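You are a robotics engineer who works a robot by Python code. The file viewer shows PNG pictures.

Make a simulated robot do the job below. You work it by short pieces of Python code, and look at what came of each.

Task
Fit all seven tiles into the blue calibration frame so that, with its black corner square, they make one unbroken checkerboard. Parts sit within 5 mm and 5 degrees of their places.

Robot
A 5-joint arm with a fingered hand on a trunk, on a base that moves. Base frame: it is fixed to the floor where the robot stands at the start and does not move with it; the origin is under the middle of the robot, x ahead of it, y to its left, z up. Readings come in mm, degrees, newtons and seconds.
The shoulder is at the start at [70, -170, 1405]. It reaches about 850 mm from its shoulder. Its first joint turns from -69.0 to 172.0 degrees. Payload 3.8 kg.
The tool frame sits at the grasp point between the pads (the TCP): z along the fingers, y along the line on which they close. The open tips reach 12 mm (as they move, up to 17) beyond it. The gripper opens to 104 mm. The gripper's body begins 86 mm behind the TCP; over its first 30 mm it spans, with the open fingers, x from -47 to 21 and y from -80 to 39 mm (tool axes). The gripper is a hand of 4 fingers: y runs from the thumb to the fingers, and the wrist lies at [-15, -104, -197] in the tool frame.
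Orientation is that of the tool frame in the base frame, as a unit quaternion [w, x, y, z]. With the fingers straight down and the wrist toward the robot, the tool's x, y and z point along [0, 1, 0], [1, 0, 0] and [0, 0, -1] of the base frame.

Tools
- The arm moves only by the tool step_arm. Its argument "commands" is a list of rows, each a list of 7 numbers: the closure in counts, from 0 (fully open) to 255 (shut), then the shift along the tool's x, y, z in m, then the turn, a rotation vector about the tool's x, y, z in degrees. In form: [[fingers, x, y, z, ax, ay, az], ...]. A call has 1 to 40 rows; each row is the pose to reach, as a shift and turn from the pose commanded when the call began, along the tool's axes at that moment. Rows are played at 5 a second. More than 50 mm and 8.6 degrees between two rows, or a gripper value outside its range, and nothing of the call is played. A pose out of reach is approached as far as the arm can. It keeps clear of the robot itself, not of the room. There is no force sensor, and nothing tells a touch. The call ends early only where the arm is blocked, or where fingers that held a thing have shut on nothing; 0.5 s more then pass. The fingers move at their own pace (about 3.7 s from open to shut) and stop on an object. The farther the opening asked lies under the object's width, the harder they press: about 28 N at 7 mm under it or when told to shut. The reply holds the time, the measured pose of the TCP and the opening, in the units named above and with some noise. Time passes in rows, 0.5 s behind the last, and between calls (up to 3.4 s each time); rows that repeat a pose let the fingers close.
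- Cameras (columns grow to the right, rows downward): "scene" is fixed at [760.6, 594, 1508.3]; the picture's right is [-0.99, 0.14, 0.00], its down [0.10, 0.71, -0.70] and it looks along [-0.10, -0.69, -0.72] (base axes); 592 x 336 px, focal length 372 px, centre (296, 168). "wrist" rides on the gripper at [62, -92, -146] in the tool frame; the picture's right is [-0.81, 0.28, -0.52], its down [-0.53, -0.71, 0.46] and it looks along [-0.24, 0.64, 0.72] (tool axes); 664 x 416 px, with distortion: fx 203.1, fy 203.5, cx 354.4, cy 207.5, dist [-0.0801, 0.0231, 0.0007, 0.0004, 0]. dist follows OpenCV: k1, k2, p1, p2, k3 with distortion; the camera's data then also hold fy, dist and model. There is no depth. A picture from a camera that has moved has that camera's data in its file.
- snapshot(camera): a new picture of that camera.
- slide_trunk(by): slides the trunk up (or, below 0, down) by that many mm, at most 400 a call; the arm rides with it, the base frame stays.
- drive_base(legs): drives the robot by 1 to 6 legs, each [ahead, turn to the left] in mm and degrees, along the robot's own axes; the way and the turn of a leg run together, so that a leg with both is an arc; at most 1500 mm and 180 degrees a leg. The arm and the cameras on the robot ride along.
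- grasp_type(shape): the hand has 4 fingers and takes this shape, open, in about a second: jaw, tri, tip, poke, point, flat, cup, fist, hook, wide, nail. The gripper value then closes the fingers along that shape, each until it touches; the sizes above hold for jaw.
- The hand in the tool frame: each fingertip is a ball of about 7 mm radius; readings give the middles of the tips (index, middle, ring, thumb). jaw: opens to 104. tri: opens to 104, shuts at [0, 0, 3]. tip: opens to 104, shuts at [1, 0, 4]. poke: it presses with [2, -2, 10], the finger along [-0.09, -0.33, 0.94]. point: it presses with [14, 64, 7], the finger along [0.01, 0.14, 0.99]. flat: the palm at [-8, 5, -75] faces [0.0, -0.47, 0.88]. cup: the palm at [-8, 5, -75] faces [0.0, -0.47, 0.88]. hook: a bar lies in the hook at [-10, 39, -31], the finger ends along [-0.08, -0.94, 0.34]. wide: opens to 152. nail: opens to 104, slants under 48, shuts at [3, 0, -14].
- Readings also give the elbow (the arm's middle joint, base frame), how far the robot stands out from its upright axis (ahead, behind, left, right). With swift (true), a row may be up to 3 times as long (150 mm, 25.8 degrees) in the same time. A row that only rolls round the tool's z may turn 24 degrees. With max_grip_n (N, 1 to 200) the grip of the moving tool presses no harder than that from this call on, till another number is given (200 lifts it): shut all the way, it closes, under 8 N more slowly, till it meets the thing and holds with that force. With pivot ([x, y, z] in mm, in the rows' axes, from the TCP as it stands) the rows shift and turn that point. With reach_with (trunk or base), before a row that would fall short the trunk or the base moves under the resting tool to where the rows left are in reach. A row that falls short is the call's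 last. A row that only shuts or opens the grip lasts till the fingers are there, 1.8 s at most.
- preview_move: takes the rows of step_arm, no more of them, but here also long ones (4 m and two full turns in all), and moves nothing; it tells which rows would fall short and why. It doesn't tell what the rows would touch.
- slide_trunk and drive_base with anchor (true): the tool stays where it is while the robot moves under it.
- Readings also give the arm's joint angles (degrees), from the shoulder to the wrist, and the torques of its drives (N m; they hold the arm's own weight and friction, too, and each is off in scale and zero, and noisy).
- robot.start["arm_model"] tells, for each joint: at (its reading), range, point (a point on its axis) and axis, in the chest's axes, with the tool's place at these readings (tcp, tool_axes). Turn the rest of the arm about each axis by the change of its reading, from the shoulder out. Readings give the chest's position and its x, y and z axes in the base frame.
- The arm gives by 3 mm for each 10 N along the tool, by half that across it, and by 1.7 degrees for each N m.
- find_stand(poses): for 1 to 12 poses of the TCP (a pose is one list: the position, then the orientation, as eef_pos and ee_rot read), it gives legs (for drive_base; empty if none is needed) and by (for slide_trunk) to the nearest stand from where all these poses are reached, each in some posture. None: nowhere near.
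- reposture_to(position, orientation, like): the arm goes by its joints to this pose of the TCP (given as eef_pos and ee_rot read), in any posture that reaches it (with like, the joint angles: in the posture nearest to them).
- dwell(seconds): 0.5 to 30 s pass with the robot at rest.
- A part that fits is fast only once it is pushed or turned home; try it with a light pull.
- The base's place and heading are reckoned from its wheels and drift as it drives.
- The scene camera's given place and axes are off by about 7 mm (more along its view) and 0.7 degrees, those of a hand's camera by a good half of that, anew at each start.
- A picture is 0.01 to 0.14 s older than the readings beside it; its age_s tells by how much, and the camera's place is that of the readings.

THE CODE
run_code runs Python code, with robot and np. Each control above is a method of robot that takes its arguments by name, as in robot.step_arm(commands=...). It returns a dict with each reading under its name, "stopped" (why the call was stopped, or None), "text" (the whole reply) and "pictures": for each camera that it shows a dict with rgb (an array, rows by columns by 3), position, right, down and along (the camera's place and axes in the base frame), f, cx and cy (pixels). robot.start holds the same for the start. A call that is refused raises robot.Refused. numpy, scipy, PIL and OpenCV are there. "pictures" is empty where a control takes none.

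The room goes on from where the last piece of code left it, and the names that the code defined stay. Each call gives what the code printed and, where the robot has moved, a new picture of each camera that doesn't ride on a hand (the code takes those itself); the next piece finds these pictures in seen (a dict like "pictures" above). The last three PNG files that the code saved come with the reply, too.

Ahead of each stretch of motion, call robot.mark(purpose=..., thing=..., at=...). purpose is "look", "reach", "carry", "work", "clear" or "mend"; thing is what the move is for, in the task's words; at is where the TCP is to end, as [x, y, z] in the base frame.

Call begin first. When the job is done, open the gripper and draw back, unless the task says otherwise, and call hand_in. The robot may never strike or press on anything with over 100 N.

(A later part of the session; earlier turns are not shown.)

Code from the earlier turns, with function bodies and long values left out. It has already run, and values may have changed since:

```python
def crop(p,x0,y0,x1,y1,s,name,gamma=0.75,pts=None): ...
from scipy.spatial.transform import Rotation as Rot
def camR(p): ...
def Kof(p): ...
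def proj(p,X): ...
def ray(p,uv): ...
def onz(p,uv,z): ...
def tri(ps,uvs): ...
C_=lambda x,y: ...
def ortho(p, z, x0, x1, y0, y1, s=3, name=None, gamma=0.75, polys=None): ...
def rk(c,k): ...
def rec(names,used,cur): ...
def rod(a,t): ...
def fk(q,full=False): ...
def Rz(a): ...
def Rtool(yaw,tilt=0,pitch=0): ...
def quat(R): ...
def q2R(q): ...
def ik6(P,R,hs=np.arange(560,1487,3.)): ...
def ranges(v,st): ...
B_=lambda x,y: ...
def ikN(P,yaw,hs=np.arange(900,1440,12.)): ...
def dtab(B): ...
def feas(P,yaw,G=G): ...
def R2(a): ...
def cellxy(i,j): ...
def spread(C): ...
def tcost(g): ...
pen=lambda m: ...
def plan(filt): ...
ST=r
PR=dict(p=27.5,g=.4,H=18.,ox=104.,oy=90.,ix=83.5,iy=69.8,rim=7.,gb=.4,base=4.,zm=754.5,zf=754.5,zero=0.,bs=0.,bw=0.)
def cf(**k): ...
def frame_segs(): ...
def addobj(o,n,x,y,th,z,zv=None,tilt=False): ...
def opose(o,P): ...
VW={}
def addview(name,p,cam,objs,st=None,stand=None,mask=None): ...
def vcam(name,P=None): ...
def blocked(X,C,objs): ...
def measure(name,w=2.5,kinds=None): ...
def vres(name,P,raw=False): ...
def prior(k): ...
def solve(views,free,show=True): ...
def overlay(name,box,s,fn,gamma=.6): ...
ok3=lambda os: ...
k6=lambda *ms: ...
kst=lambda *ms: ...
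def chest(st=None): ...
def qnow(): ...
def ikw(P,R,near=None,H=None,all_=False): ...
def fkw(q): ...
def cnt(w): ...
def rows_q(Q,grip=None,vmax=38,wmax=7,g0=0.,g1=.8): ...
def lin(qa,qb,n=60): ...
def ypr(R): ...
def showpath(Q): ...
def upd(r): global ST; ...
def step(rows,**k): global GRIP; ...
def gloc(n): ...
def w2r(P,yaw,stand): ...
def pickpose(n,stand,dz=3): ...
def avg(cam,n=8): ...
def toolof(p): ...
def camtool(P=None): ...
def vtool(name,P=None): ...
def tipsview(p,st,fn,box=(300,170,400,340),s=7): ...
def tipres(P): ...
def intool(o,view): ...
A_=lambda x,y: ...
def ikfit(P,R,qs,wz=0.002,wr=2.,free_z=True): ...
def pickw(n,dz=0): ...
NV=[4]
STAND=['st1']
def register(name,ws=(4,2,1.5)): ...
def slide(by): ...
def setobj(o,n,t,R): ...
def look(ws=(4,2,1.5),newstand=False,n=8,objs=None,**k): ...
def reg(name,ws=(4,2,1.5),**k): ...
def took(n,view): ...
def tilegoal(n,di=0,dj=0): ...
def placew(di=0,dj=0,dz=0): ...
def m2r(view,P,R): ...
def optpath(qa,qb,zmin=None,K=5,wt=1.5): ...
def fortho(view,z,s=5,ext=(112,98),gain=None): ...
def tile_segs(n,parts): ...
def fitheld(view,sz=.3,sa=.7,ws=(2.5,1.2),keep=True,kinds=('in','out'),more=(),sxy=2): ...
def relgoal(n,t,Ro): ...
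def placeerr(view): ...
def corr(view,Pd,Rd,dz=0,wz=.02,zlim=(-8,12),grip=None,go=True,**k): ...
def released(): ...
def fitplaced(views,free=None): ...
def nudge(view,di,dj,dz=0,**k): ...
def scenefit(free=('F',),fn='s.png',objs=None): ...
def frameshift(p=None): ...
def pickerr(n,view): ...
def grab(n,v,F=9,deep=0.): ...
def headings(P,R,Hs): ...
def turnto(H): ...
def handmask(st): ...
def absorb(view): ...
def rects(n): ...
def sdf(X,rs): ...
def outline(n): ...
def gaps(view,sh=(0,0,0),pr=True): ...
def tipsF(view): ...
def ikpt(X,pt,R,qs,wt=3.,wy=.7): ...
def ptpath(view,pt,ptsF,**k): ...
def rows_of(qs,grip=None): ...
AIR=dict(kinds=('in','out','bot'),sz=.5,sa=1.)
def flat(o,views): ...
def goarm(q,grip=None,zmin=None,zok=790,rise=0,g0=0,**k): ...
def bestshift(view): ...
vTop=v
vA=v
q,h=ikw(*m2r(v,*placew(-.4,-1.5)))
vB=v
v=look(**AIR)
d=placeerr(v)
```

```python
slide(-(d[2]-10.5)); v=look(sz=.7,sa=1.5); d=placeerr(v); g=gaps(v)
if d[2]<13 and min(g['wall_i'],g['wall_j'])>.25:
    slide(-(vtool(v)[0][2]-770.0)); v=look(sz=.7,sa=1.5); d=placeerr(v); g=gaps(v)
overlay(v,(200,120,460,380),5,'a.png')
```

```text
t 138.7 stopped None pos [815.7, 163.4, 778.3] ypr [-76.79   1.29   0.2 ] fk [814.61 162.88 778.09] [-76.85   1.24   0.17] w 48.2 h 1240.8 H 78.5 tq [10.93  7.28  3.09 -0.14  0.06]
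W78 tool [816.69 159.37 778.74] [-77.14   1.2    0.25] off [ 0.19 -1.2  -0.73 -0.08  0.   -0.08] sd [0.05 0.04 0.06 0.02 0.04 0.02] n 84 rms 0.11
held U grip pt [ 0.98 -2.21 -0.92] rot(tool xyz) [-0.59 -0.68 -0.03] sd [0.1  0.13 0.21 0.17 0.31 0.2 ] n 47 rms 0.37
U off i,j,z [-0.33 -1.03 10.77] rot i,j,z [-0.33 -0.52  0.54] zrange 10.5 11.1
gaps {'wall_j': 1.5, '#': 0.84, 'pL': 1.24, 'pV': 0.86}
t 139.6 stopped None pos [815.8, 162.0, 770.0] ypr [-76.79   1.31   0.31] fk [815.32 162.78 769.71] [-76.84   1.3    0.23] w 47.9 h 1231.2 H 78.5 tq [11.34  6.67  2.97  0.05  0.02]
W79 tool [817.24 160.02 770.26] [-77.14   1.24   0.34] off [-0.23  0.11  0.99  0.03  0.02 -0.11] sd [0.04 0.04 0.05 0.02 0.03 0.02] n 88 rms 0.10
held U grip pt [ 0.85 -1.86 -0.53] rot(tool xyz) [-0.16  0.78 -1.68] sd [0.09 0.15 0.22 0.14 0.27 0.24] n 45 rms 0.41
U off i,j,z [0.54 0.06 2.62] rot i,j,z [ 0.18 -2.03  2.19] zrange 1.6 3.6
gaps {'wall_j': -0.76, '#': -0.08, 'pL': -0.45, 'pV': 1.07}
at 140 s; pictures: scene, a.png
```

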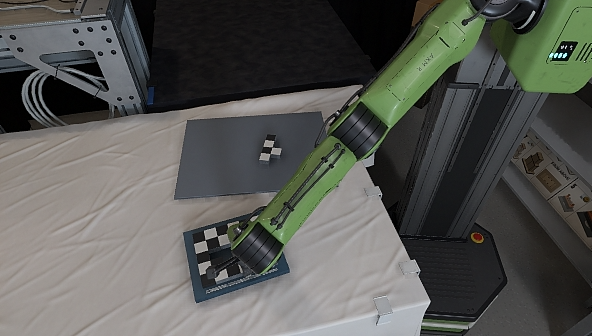

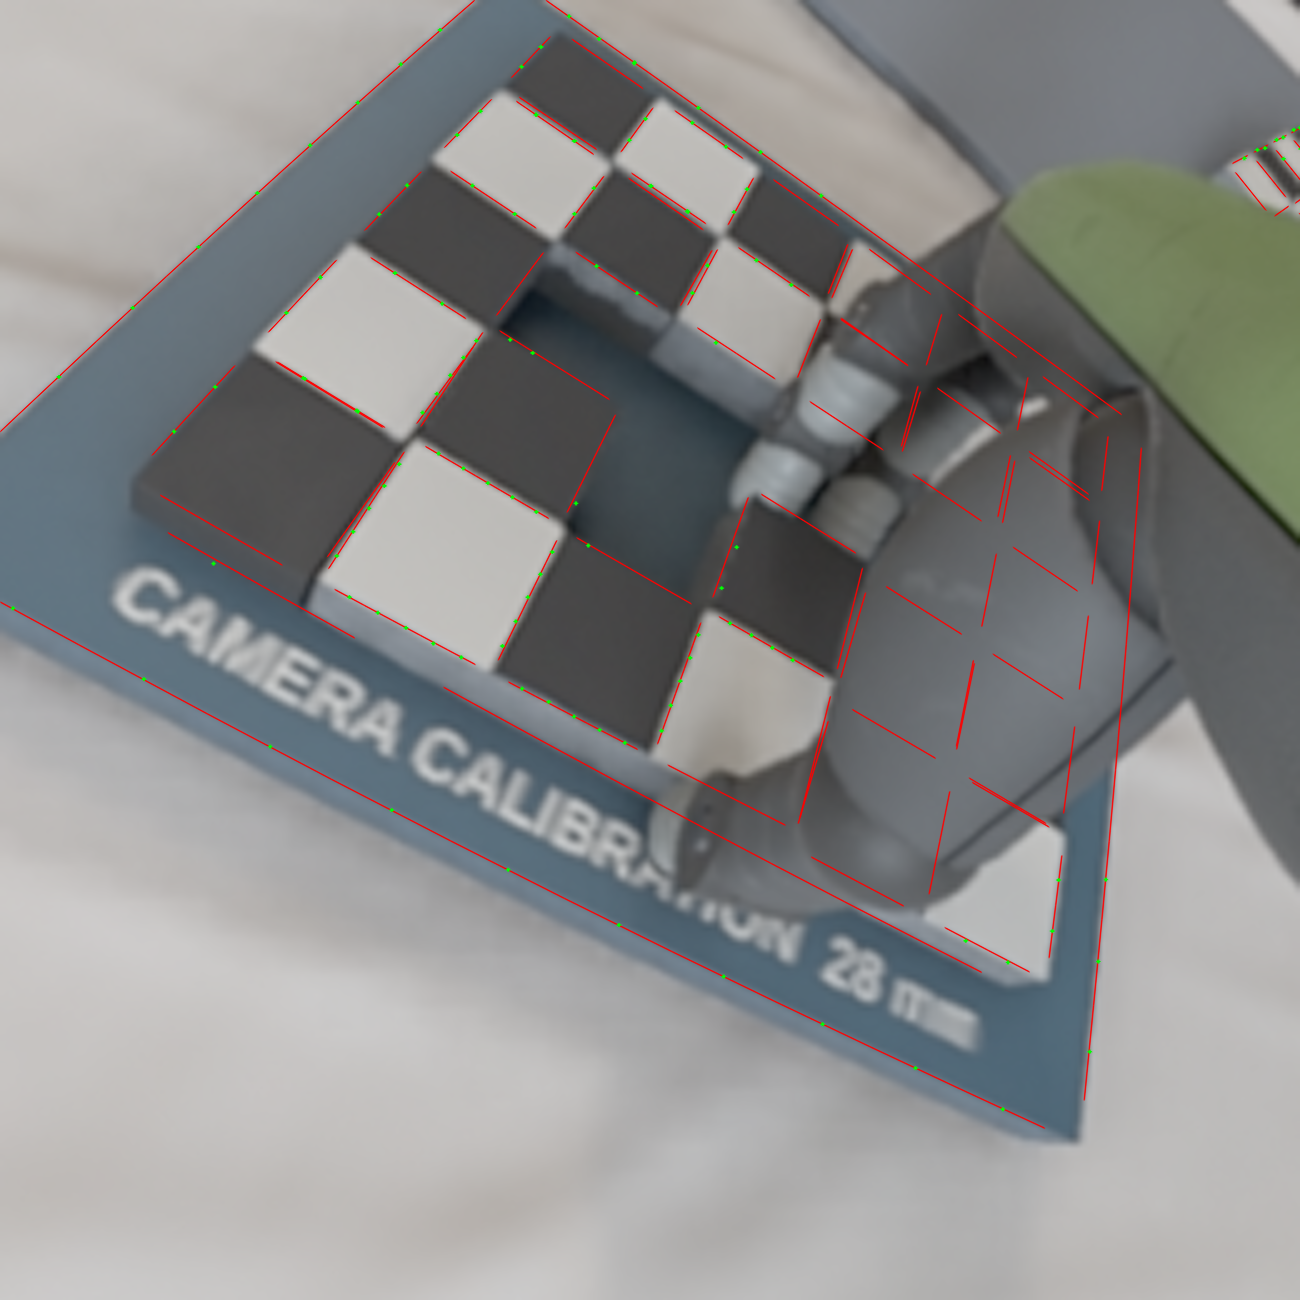

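```python
robot.mark(purpose='clear',thing='U-shaped tile',at=[816,162,771])
step([[cnt(63),0,0,0,0,0,0]]); print(ST['fingertips']); released(); v=look(); fitplaced([v],['pU']); d=flat('pU',[v]); print(tipsF(v))
headings(*m2r(v,*pickw('Y')),range(46,80,3))
overlay(v,(200,120,460,380),5,'a.png')
```

```text
t 141.8 stopped None pos [815.3, 162.1, 768.8] ypr [-76.68   1.32   0.42] fk [814.73 163.76 768.55] [-76.76   1.28   0.35] w 66.2 h 1231.2 H 78.5 tq [10.3   7.39  2.08 -0.18  0.03]
[[8.7, 38.4, 4.4], [-9.0, 38.4, 3.7], [-25.0, -6.9, -56.6], [-0.8, -42.4, 3.8]]
W80 tool [817.19 160.39 769.59] [-77.14   1.23   0.47] off [-0.36 -0.11  1.07  0.03  0.1  -0.14] sd [0.04 0.04 0.06 0.02 0.03 0.02] n 103 rms 0.13
U off i,j,z [-0.35 -0.55  0.  ] rot i,j,z [0.   0.   1.65] zrange 0.0 0.0
    sd [0.07 0.11 0.14]
U off i,j,z [-0.29 -0.81 -0.22] rot i,j,z [-0.53 -0.25  1.74] zrange -0.4 0.1
   6dof sd [0.1  0.14 0.21 0.15 0.31 0.25]
[[ -3.92   1.3   11.97]
 [-21.63   1.12  12.28]
 [-39.41  45.76  72.57]
 [-14.22  81.99  13.02]]
  H 46 [(array([-17.,  38.,  86., -56.,  78.]), 1347)]
  H 49 [(array([-20.,  40.,  84., -53.,  83.]), 1358)]
  H 52 [(array([-23.,  41.,  82., -51.,  88.]), 1367)]
  H 55 [(array([-26.,  42.,  81., -49.,  92.]), 1373)]
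  H 58 [(array([-30.,  43.,  80., -47.,  97.]), 1378)]
  H 61 [(array([-33.,  44.,  79., -46., 102.]), 1381)]
  H 64 [(array([-37.,  46.,  78., -44., 107.]), 1382)]
  H 67 []
  H 70 [(array([-45.,  48.,  79., -43., 119.]), 1376)]
  H 73 [(array([-50.,  50.,  80., -42., 125.]), 1369)]
  H 76 [(array([-57.,  53.,  83., -42., 134.]), 1353)]
  H 79 []
at 142 s; pictures: scene, a.png
```

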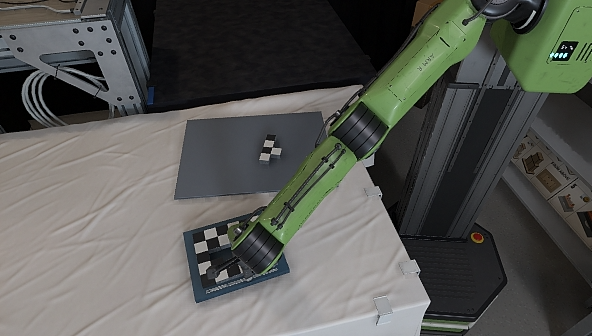

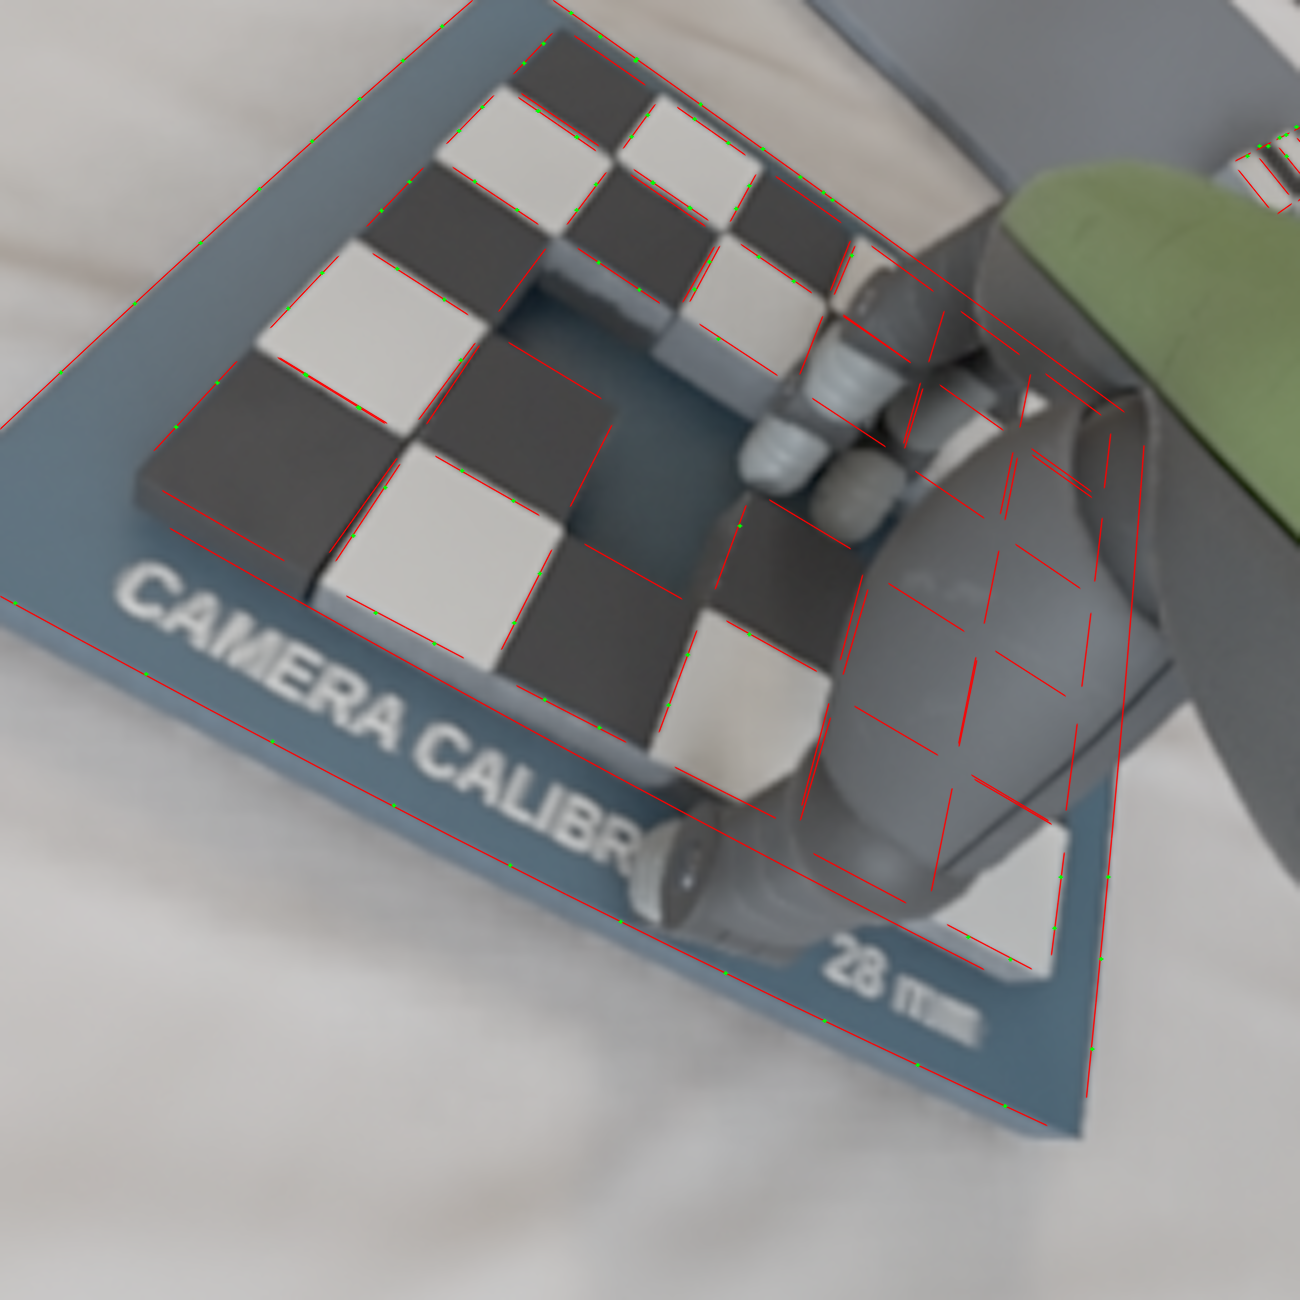

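```python
robot.mark(purpose='work',thing='U-shaped tile',at=[813,171,771])
FM=np.array([-.15,38.4,4.05])
qs=ptpath(v,FM,[(-13,3.5,14.3),(-13.3,7.5,14.2),(-13.5,10.3,14)])
step(rows_of(qs)); v=look(); fitplaced([v],['pU','pL','pN']); print(tipsF(v))
overlay(v,(200,120,460,380),5,'a.png')
```

```text
(-13, 3.5, 14.3) [ 37.4  40.3  33.  -98.7 122.6] [814.1 166.  770.7] [-76.85   1.28   0.45] [ 0.  0. -0.]
(-13.3, 7.5, 14.2) [ 37.   40.   34.1 -98.9 122.3] [812.4 169.7 770.7] [-76.04   1.33   0.62] [-0. -0.  0.]
(-13.5, 10.3, 14) [ 36.7  39.8  34.8 -99.  122.1] [811.2 172.2 770.6] [-75.46   1.36   0.75] [-0.   -0.01  0.  ]
t 143.5 stopped None pos [812.1, 171.7, 771.3] ypr [-75.64   1.34   0.52] fk [811.59 171.5  771.6 ] [-75.64   1.41   0.64] w 62.5 h 1231.2 H 78.5 tq [11.66  6.47  3.84 -0.14  0.04]
W81 tool [813.14 168.16 771.42] [-75.96   1.3    0.71] off [ 0.56 -1.49 -1.45 -0.    0.03 -0.06] sd [0.04 0.05 0.06 0.02 0.03 0.02] n 101 rms 0.14
U off i,j,z [-0.54  0.87  0.  ] rot i,j,z [0.   0.   0.51] zrange 0.0 0.0
    sd [0.07 0.1  0.12]
L off i,j,z [0.18 0.61 0.  ] rot i,j,z [ 0.    0.   -0.25] zrange 0.0 0.0
    sd [0.08 0.08 0.1 ]
N off i,j,z [ 0.22 -0.18  0.  ] rot i,j,z [0.  0.  0.3] zrange 0.0 0.0
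    sd [0.12 0.27 0.29]
[[ -5.02   9.56  14.99]
 [-23.4    8.72  14.38]
 [-41.65  53.35  74.39]
 [-16.21  86.55  15.97]]
at 144 s; pictures: scene, a.png
```

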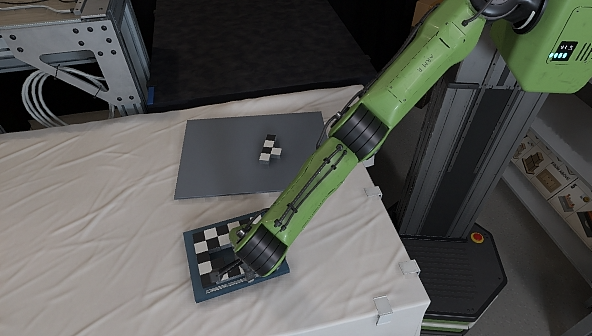

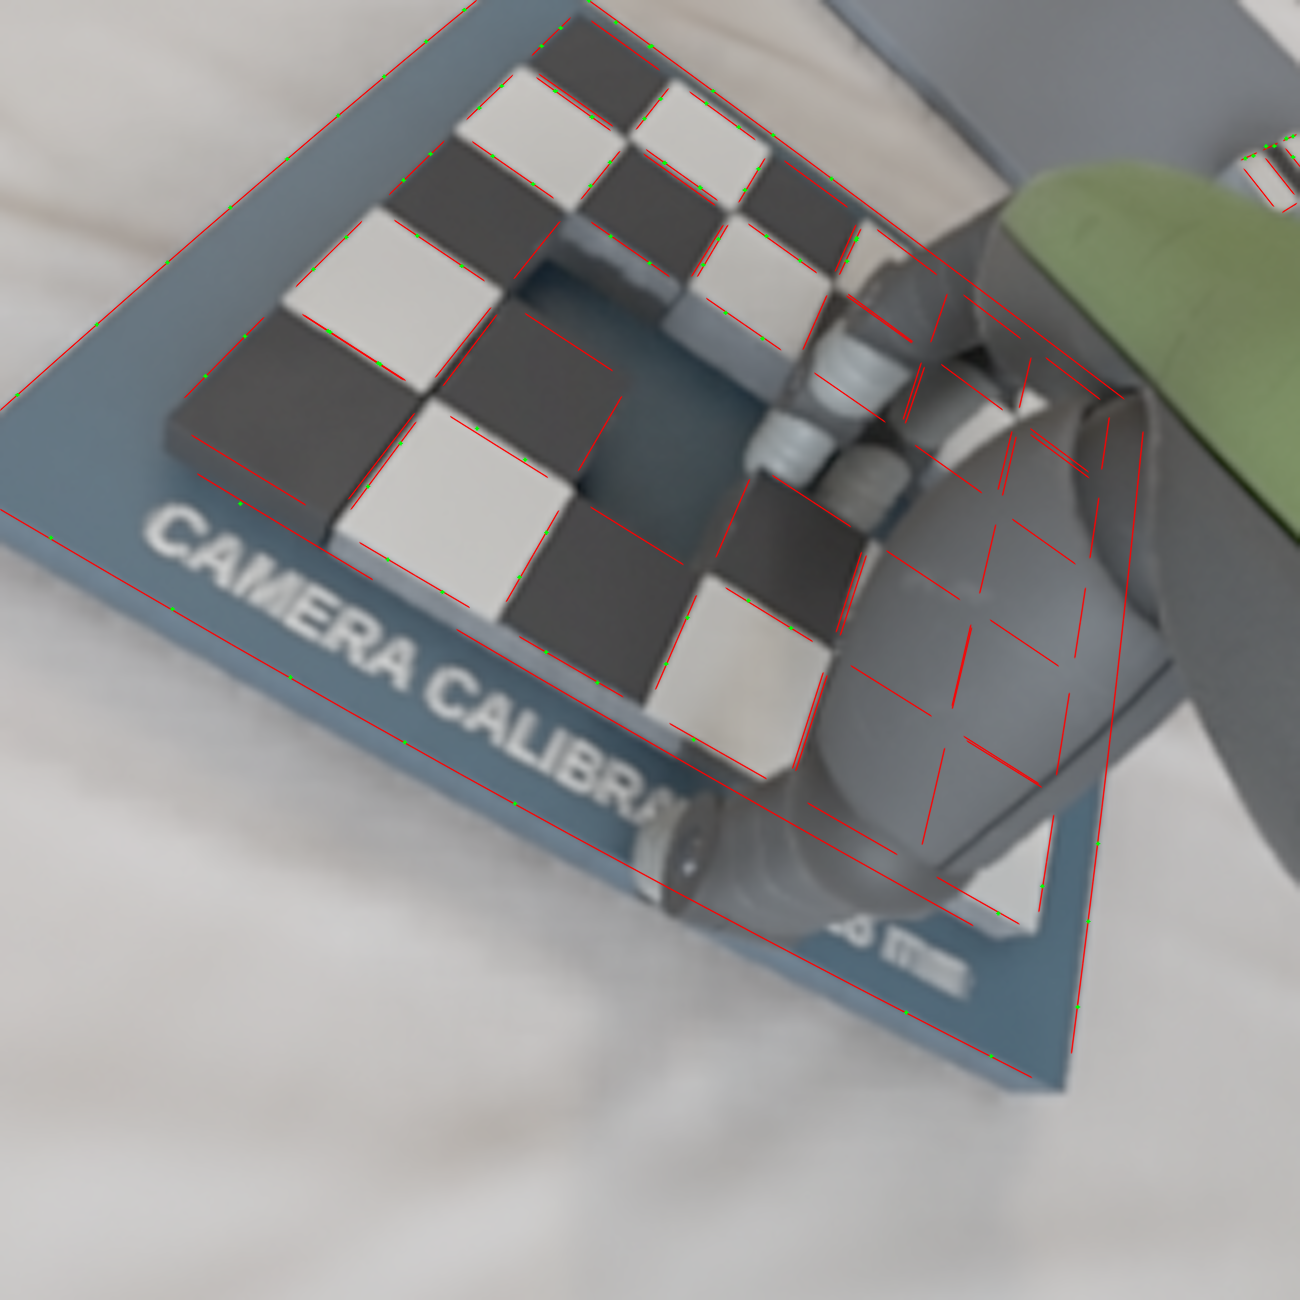

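```python
robot.mark(purpose='clear',thing='U-shaped tile',at=[814,166,930])
qs=ptpath(v,FM,[(-13.5,4.5,18)]); step(rows_of(qs)); v=look()
Pd,Rd=pickw('Y',.8); Pr,Rr=m2r(v,Pd,Rd)
q=ikfit(Pr,Rr,np.array([-57,53,83,-42,134.]),wz=.001); p,R=fkw(q); print(q,p,Pr,np.degrees(Rot.from_matrix(Rr.T@R).as_rotvec()),'h',ST['chest position'][2]+Pr[2]-p[2])
for dz in(-160,-140,-120,-100,-80):
    q=ikpt(Pr+[0,0,dz],np.zeros(3),Rr,np.array([-57,53,83,-42,134.]),wt=1,wy=2); p,R=fkw(q); print(1231-dz,q,np.degrees(Rot.from_matrix(Rr.T@R).as_rotvec()),(chest()[0]+chest()[1]@fk(q,True)[2][2]).round())
```

```text
(-13.5, 4.5, 18) [ 37.6  40.4  33.7 -99.8 122.6] [814.4 166.9 775.6] [-77.22   1.17   0.4 ] [ 0.01  0.01 -0.  ]
t 144.7 stopped None pos [815.5, 166.9, 774.3] ypr [-77.03   1.08   0.34] fk [814.33 166.88 774.81] [-77.01   1.29   0.3 ] w 63.6 h 1231.2 H 78.5 tq [10.92  7.67  2.9  -0.11  0.01]
W82 tool [815.97 163.91 774.85] [-77.29   1.16   0.41] off [ 1.08 -0.18 -0.52  0.08 -0.05  0.  ] sd [0.03 0.04 0.06 0.02 0.03 0.02] n 103 rms 0.12
[-66.    58.32  87.83 -42.55 144.65] [ 724.18 -188.63  667.83] [ 724.14 -188.66  767.71] [ 0.08 -0.11  0.07] h 1331.0777171396212
1391 [-50.16  46.21  72.63 -36.8  127.01] [ 1.01 -0.66  0.11] [ 522. -261. 1058.]
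1371 [-55.07  49.59  78.14 -39.15 132.06] [ 0.55 -0.44  0.07] [ 535. -266. 1081.]
1351 [-60.25  53.54  83.17 -41.05 137.81] [ 0.24 -0.24  0.04] [ 549. -266. 1105.]
1331 [-65.98  58.29  87.8  -42.52 144.56] [ 0.1  -0.13  0.02] [ 567. -260. 1132.]
1311 [-66.    59.22  93.81 -56.88 142.9 ] [-7.05 -5.02  0.83] [ 571. -256. 1134.]
at 145 s; pictures: scene
```

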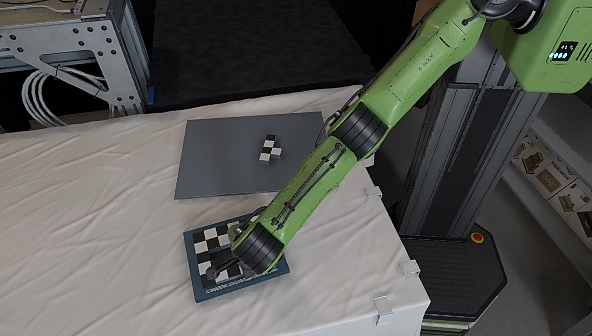

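```python
t,R=opose('F',PR); headings(*m2r(v,t+R@[.4*28,14,26],Rtool(PR['F.t']-90)),[78.5])
slide(1408-ST['chest position'][2]); v=look(); fitplaced([v]); absorb(v); vTop=v
overlay(v,(180,170,400,400),6,'b.png')
robot.mark(purpose='reach',thing='Y-shaped tile',at=[float(x) for x in Pd])
Pr,Rr=m2r(v,Pd,Rd); q=ikpt(Pr+[0,0,40],np.zeros(3),Rr,np.array([-57,53,83,-42,134.]),wt=1,wy=2); print(q)
goarm(q,cnt(70)); v=look(); e=pickerr('Y',v); print(ST['fingertips'])
overlay(v,(200,50,500,380),4,'a.png')
```

```text
H 78.5 [(array([ 41.,  45.,  30., -99., 117.]), 1204)]
t 147.3 stopped None pos [816.6, 165.7, 949.7] ypr [-77.02   1.08   0.34] fk [815.16 166.29 950.21] [-76.96   1.2    0.33] w 63.6 h 1409.1 H 78.5 tq [11.11  7.95  3.74 -0.31  0.01]
W83 tool [816.38 163.23 950.11] [-77.26   1.1    0.41] off [-0.04 -1.73 -0.43 -0.13  0.    0.01] sd [0.28 0.22 0.15 0.07 0.08 0.03] n 132 rms 0.10
L off i,j,z [0.05 0.51 0.  ] rot i,j,z [ 0.    0.   -0.15] zrange 0.0 0.0
    sd [0.13 0.13 0.16]
V off i,j,z [-0.45  0.43  0.  ] rot i,j,z [ 0.    0.   -0.06] zrange 0.0 0.0
    sd [0.16 0.17 0.29]
I off i,j,z [0.19 0.88 0.  ] rot i,j,z [ 0.    0.   -0.61] zrange 0.0 0.0
    sd [0.29 0.22 0.87]
T off i,j,z [-0.02  0.19  0.  ] rot i,j,z [ 0.   0.  -0.8] zrange 0.0 0.0
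    sd [0.18 0.12 0.18]
N off i,j,z [ 0.09 -0.4   0.  ] rot i,j,z [0.   0.   0.45] zrange 0.0 0.0
    sd [0.13 0.16 0.17]
U off i,j,z [-0.89  0.36  0.  ] rot i,j,z [ 0.    0.   -0.14] zrange 0.0 0.0
    sd [0.13 0.18 0.18]
[-55.65  50.02  78.97 -39.62 132.71]
rows 16 zmin 808 tilt 5 every row is in reach
t 150.9 stopped None pos [722.3, -187.4, 809.2] ypr [-16.51  -0.35   0.69] fk [ 721.96 -188.    809.76] [-16.59  -0.38   0.52] w 69.6 h 1409.2 H 78.5 tq [-4.43  4.99 -0.33 -0.29 -0.06]
W84 tool [ 721.91 -190.24  809.95] [-16.69  -0.24   0.95] off [ 1.5   1.84 -0.34  0.3   0.24  0.08] sd [0.1  0.11 0.16 0.05 0.04 0.02] n 68 rms 0.21
grip point (top) from tcp [-0.3  1.8 43. ] yaw err 0.20 tilt [-0.24  0.95]
[[8.9, 42.0, 4.5], [-9.8, 42.0, 3.5], [-25.0, -6.9, -56.6], [0.0, -42.4, 3.2]]
at 151 s; pictures: scene, b.png, a.png
```

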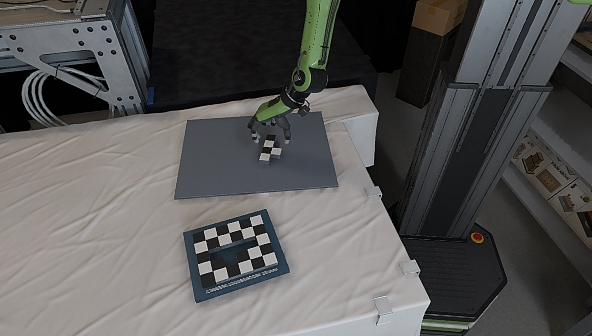

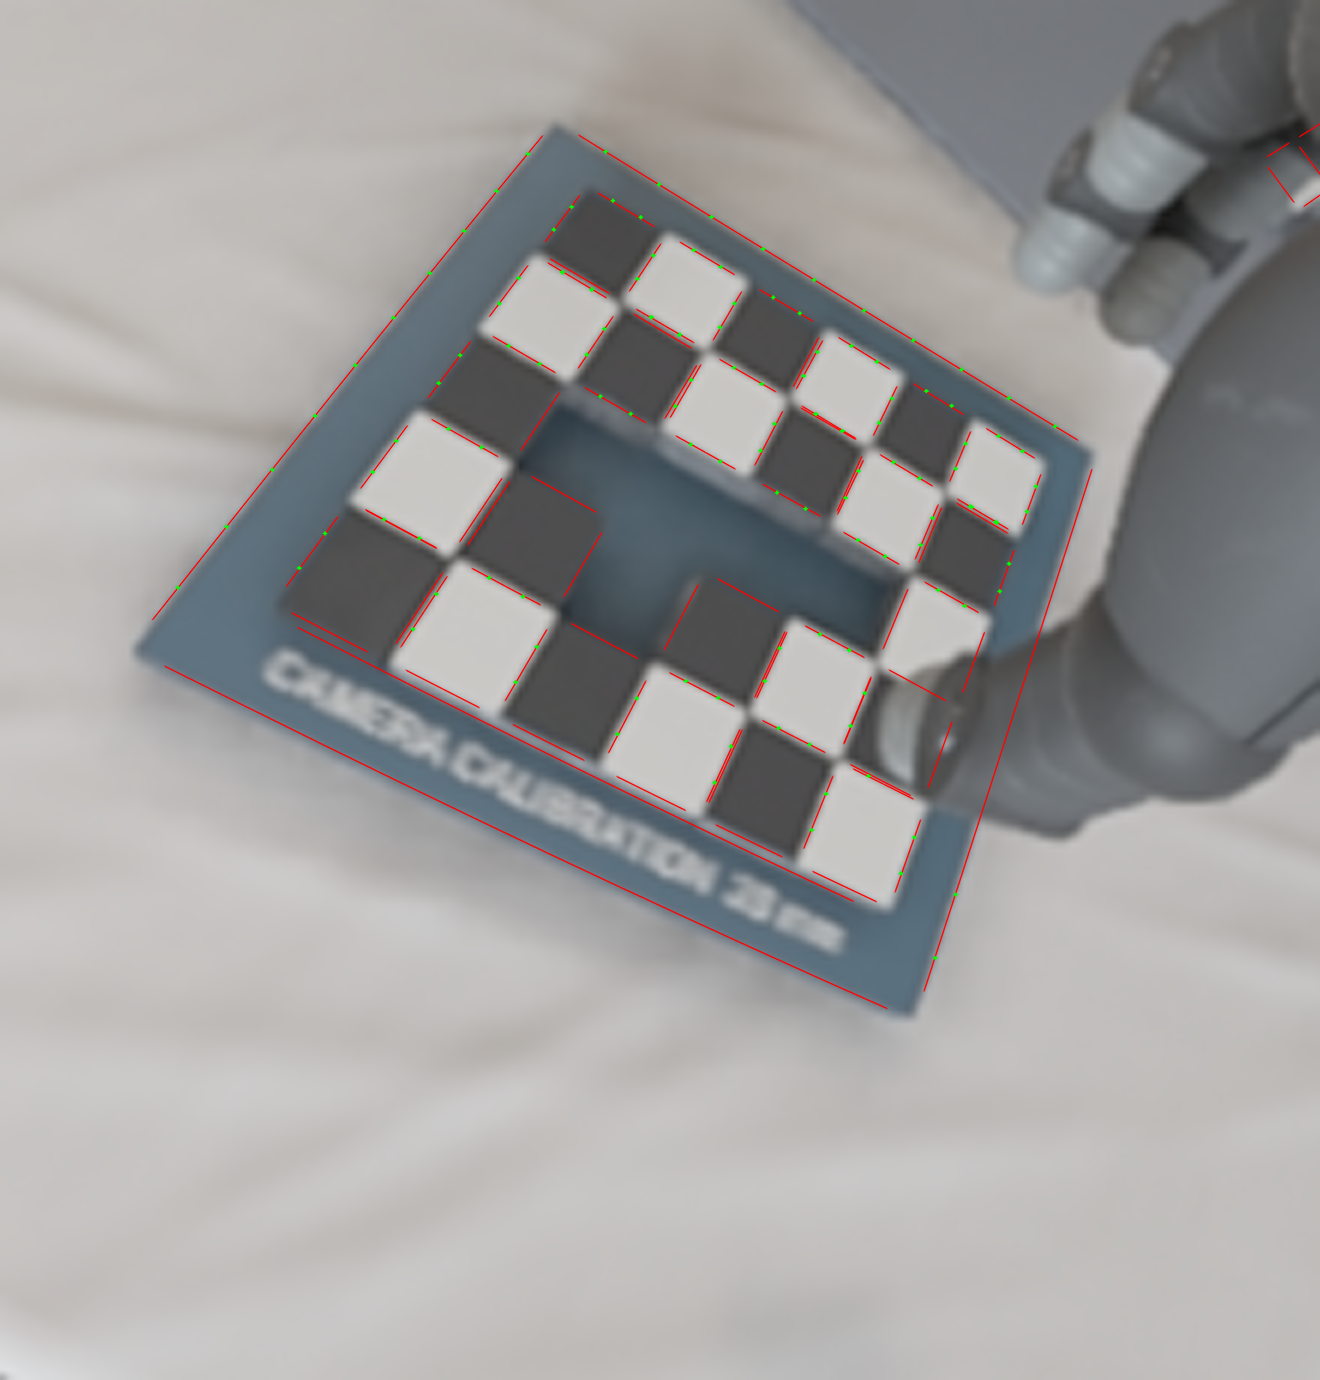

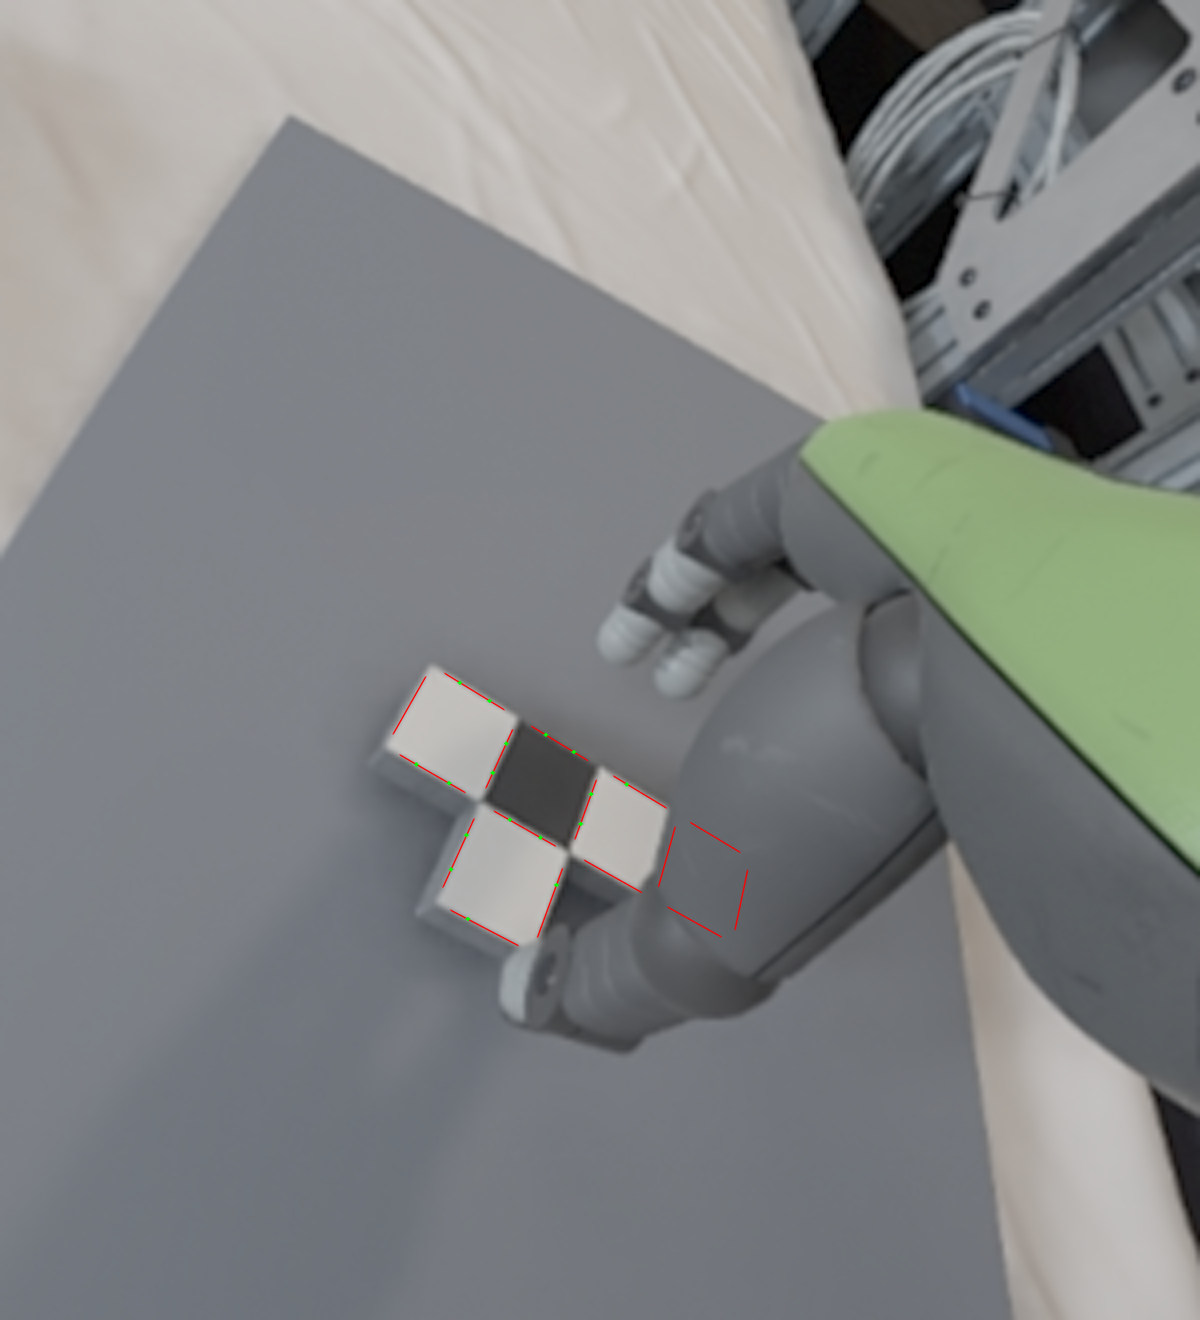

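```python
slide(-e[2]+.6); v=look(); e=pickerr('Y',v)
assert -.8<e[2]<1.7
step([[255,0,0,0,0,0,0]],max_grip_n=9); print(ST['fingertips']); took('Y',v); v=look(); fitheld(v,ws=(4,2.5,1.2),sz=.7,sa=1.5)
Pd,Rd=placew(0,0,10)
robot.mark(purpose='carry',thing='Y-shaped tile',at=[float(x) for x in Pd])
assert ST['grip_width']>46
slide(30); v=look(**AIR); print(ST['fingertips']); overlay(v,(260,160,420,340),6,'a.png')
headings(*m2r(v,*placew(-.4,.5,10)),[77,78.5])
```

```text
t 152.0 stopped None pos [722.7, -188.4, 766.4] ypr [-16.51  -0.41   0.6 ] fk [ 721.64 -188.59  766.22] [-16.43  -0.43   0.46] w 69.6 h 1365.2 H 78.5 tq [-4.67  4.92 -0.59 -0.25 -0.02]
W85 tool [ 721.95 -190.47  767.14] [-16.8   -0.14   0.73] off [ 1.2   1.92 -0.94  0.4  -0.01 -0.03] sd [0.11 0.1  0.21 0.09 0.09 0.06] n 20 rms 0.08
grip point (top) from tcp [-0.08  1.71  0.18] yaw err 0.31 tilt [-0.14  0.73]
t 153.7 stopped None pos [722.5, -188.8, 765.8] ypr [-16.51  -0.35   0.69] fk [ 721.66 -188.5   765.47] [-16.43  -0.4    0.54] w 50.4 h 1365.2 H 78.5 tq [-4.83  5.03 -0.3  -0.29 -0.03]
[[8.1, 31.7, 4.1], [-9.0, 32.3, 4.3], [-24.5, -6.5, -60.5], [0.1, -33.7, 3.1]]
W86 tool [ 719.68 -190.32  766.86] [-16.75  -0.49   0.69] off [-0.44  2.    0.08  0.01  0.01 -0.09] sd [3.91 1.14 0.99 0.2  0.2  0.13] n 8 rms 0.01
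held Y grip pt [-0.48 -0.14  0.49] rot(tool xyz) [-1.38 -0.06  0.08] sd [0.3  0.26 0.29 0.15 0.24 0.31] n 24 rms 0.06
held Y grip pt [-0.5  -0.13  0.5 ] rot(tool xyz) [-1.46 -0.17  0.12] sd [0.48 0.33 0.61 0.18 0.3  0.4 ] n 24 rms 0.06
t 154.7 stopped None pos [722.8, -186.9, 795.6] ypr [-16.51  -0.35   0.69] fk [ 722.14 -188.27  795.91] [-16.56  -0.37   0.55] w 49.9 h 1396.2 H 78.5 tq [-5.59  5.88 -0.01 -0.39  0.05]
W87 tool [ 722.11 -190.05  799.14] [-16.61  -0.62   0.94] off [ 1.75  1.51  2.2  -0.08  0.3  -0.02] sd [0.21 0.2  0.66 0.11 0.06 0.05] n 38 rms 0.27
held Y grip pt [-0.35 -0.27  0.55] rot(tool xyz) [-1.96  0.02  0.33] sd [0.3  0.22 0.36 0.16 0.22 0.29] n 35 rms 0.09
[[8.1, 31.7, 4.1], [-9.0, 32.3, 4.3], [-25.5, -4.3, -66.1], [0.2, -33.1, 2.2]]
  H 77 [(array([ 42.,  43.,  29., -97., 117.]), 1209)]
  H 78.5 [(array([ 43.,  44.,  22., -93., 117.]), 1224)]
at 155 s; pictures: scene, a.png
```

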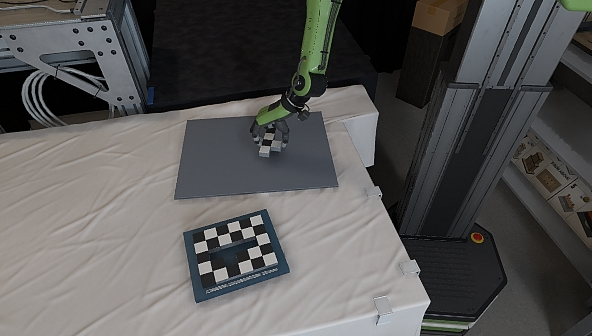

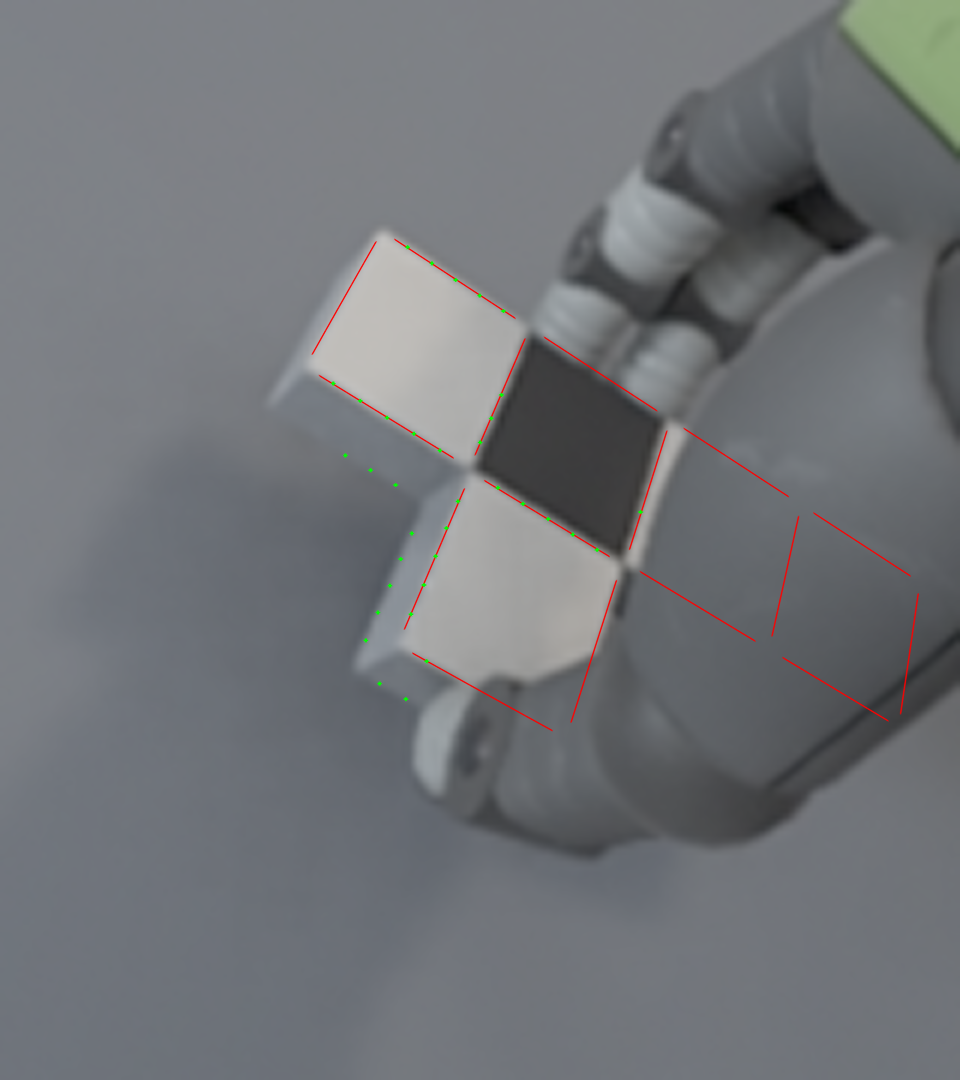

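```python
upd(robot.dwell(seconds=1.0)); v=look(**AIR); print(ST['fingertips'])
```

```text
t 155.7 stopped None pos [722.8, -187.1, 796.1] ypr [-16.51  -0.41   0.6 ] fk [ 722.35 -188.43  796.61] [-16.48  -0.46   0.47] w 49.9 h 1396.2 H 78.5 tq [-5.21  5.32 -0.51 -0.33  0.04]
W88 tool [ 722.18 -190.22  799.59] [-16.57  -0.63   0.91] off [ 1.92  1.47  2.18 -0.07  0.3  -0.01] sd [0.21 0.2  0.66 0.11 0.06 0.05] n 39 rms 0.28
held Y grip pt [-0.37 -0.23  0.63] rot(tool xyz) [-2.02  0.04  0.32] sd [0.3  0.22 0.36 0.16 0.22 0.29] n 35 rms 0.10
[[8.1, 31.7, 4.1], [-9.0, 32.3, 4.3], [-25.5, -4.3, -66.1], [0.2, -33.1, 2.2]]
at 156 s; pictures: scene
```

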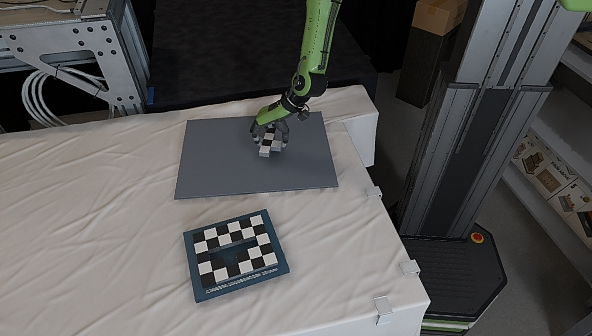

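```python
Pd,Rd=placew(-.4,.45,10); s=STAND[-1]; Pr,_=w2r(Pd,0,s); Rr=Rz(-PR[s+'.c'])@Rd
q=ikpt(Pr+[0,0,1396-1212],np.zeros(3),Rr,np.array([42,44,28,-96,117.]),wt=1,wy=3); print(q,np.degrees(Rot.from_matrix(Rr.T@fkw(q)[1]).as_rotvec()))
goarm(q); v=look(**AIR); d=placeerr(v); vB=v; gaps(v)
assert ST['grip_width']>46
slide(-(d[2]-23)); v=look(**AIR); fitplaced(['W82',vTop,vB,v]); d=placeerr(v); g=gaps(v)
overlay(v,(220,140,480,400),5,'a.png')
```

```text
[ 42.48  44.4   26.41 -96.59 116.65] [-0.53 -0.37  0.03]
rows 16 zmin 797 tilt 6 every row is in reach
t 159.3 stopped None pos [846.0, 146.1, 963.6] ypr [-77.14  -0.53   1.44] fk [845.11 146.29 962.99] [-77.08  -0.46   1.53] w 49.9 h 1396.1 H 78.5 tq [10.88  7.74  3.39 -0.27  0.07]
W89 tool [845.64 142.98 962.85] [-77.33  -0.5    1.69] off [ 0.29  1.91 -0.88  0.07 -0.02 -0.12] sd [0.32 0.41 0.16 0.12 0.09 0.04] n 99 rms 0.10
held Y grip pt [-0.41 -0.31  0.62] rot(tool xyz) [-3.12  0.71 -0.65] sd [0.16 0.28 0.33 0.16 0.22 0.28] n 37 rms 0.21
Y off i,j,z [ -0.34   2.2  193.29] rot i,j,z [-1.42 -0.22  0.97] zrange 192.8 193.6
gaps {'pL': 1.08, 'pV': -0.21, 'pI': 0.22, 'pT': 1.92, 'pN': 3.53, 'pU': -1.76}
t 161.7 stopped None pos [845.5, 146.1, 791.7] ypr [-77.01  -0.41   1.43] fk [845.35 146.87 793.98] [-77.07  -0.47   1.41] w 49.6 h 1226.7 H 78.5 tq [11.01  7.52  3.22 -0.12  0.04]
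W90 tool [846.22 142.61 793.84] [-77.24  -0.44   1.62] off [ 2.51  0.78 -0.19  0.08 -0.08  0.01] sd [0.04 0.04 0.06 0.05 0.04 0.02] n 85 rms 0.17
held Y grip pt [-0.55  0.26  0.96] rot(tool xyz) [-2.04  0.16 -0.91] sd [0.14 0.25 0.3  0.14 0.19 0.24] n 38 rms 0.12
L off i,j,z [0.09 0.54 0.  ] rot i,j,z [ 0.    0.   -0.24] zrange 0.0 0.0
    sd [0.04 0.04 0.06]
V off i,j,z [-0.45  0.63  0.  ] rot i,j,z [ 0.    0.   -0.35] zrange 0.0 0.0
    sd [0.06 0.07 0.14]
I off i,j,z [-0.05  1.36  0.  ] rot i,j,z [ 0.    0.   -0.38] zrange 0.0 0.0
    sd [0.24 0.11 0.28]
T off i,j,z [-0.19  0.35  0.  ] rot i,j,z [ 0.    0.   -0.87] zrange 0.0 0.0
    sd [0.1  0.09 0.15]
N off i,j,z [ 0.11 -0.35  0.  ] rot i,j,z [0.   0.   0.19] zrange 0.0 0.0
    sd [0.05 0.1  0.1 ]
U off i,j,z [-0.85  0.6   0.  ] rot i,j,z [ 0.    0.   -0.23] zrange 0.0 0.0
    sd [0.04 0.06 0.07]
Y off i,j,z [-0.06  1.48 23.92] rot i,j,z [-0.42  0.26  1.27] zrange 23.7 24.2
gaps {'pL': 0.74, 'pV': 0.77, 'pI': 0.77, 'pT': 0.68, 'pN': 2.36, 'pU': -1.13}
at 162 s; pictures: scene, a.png
```

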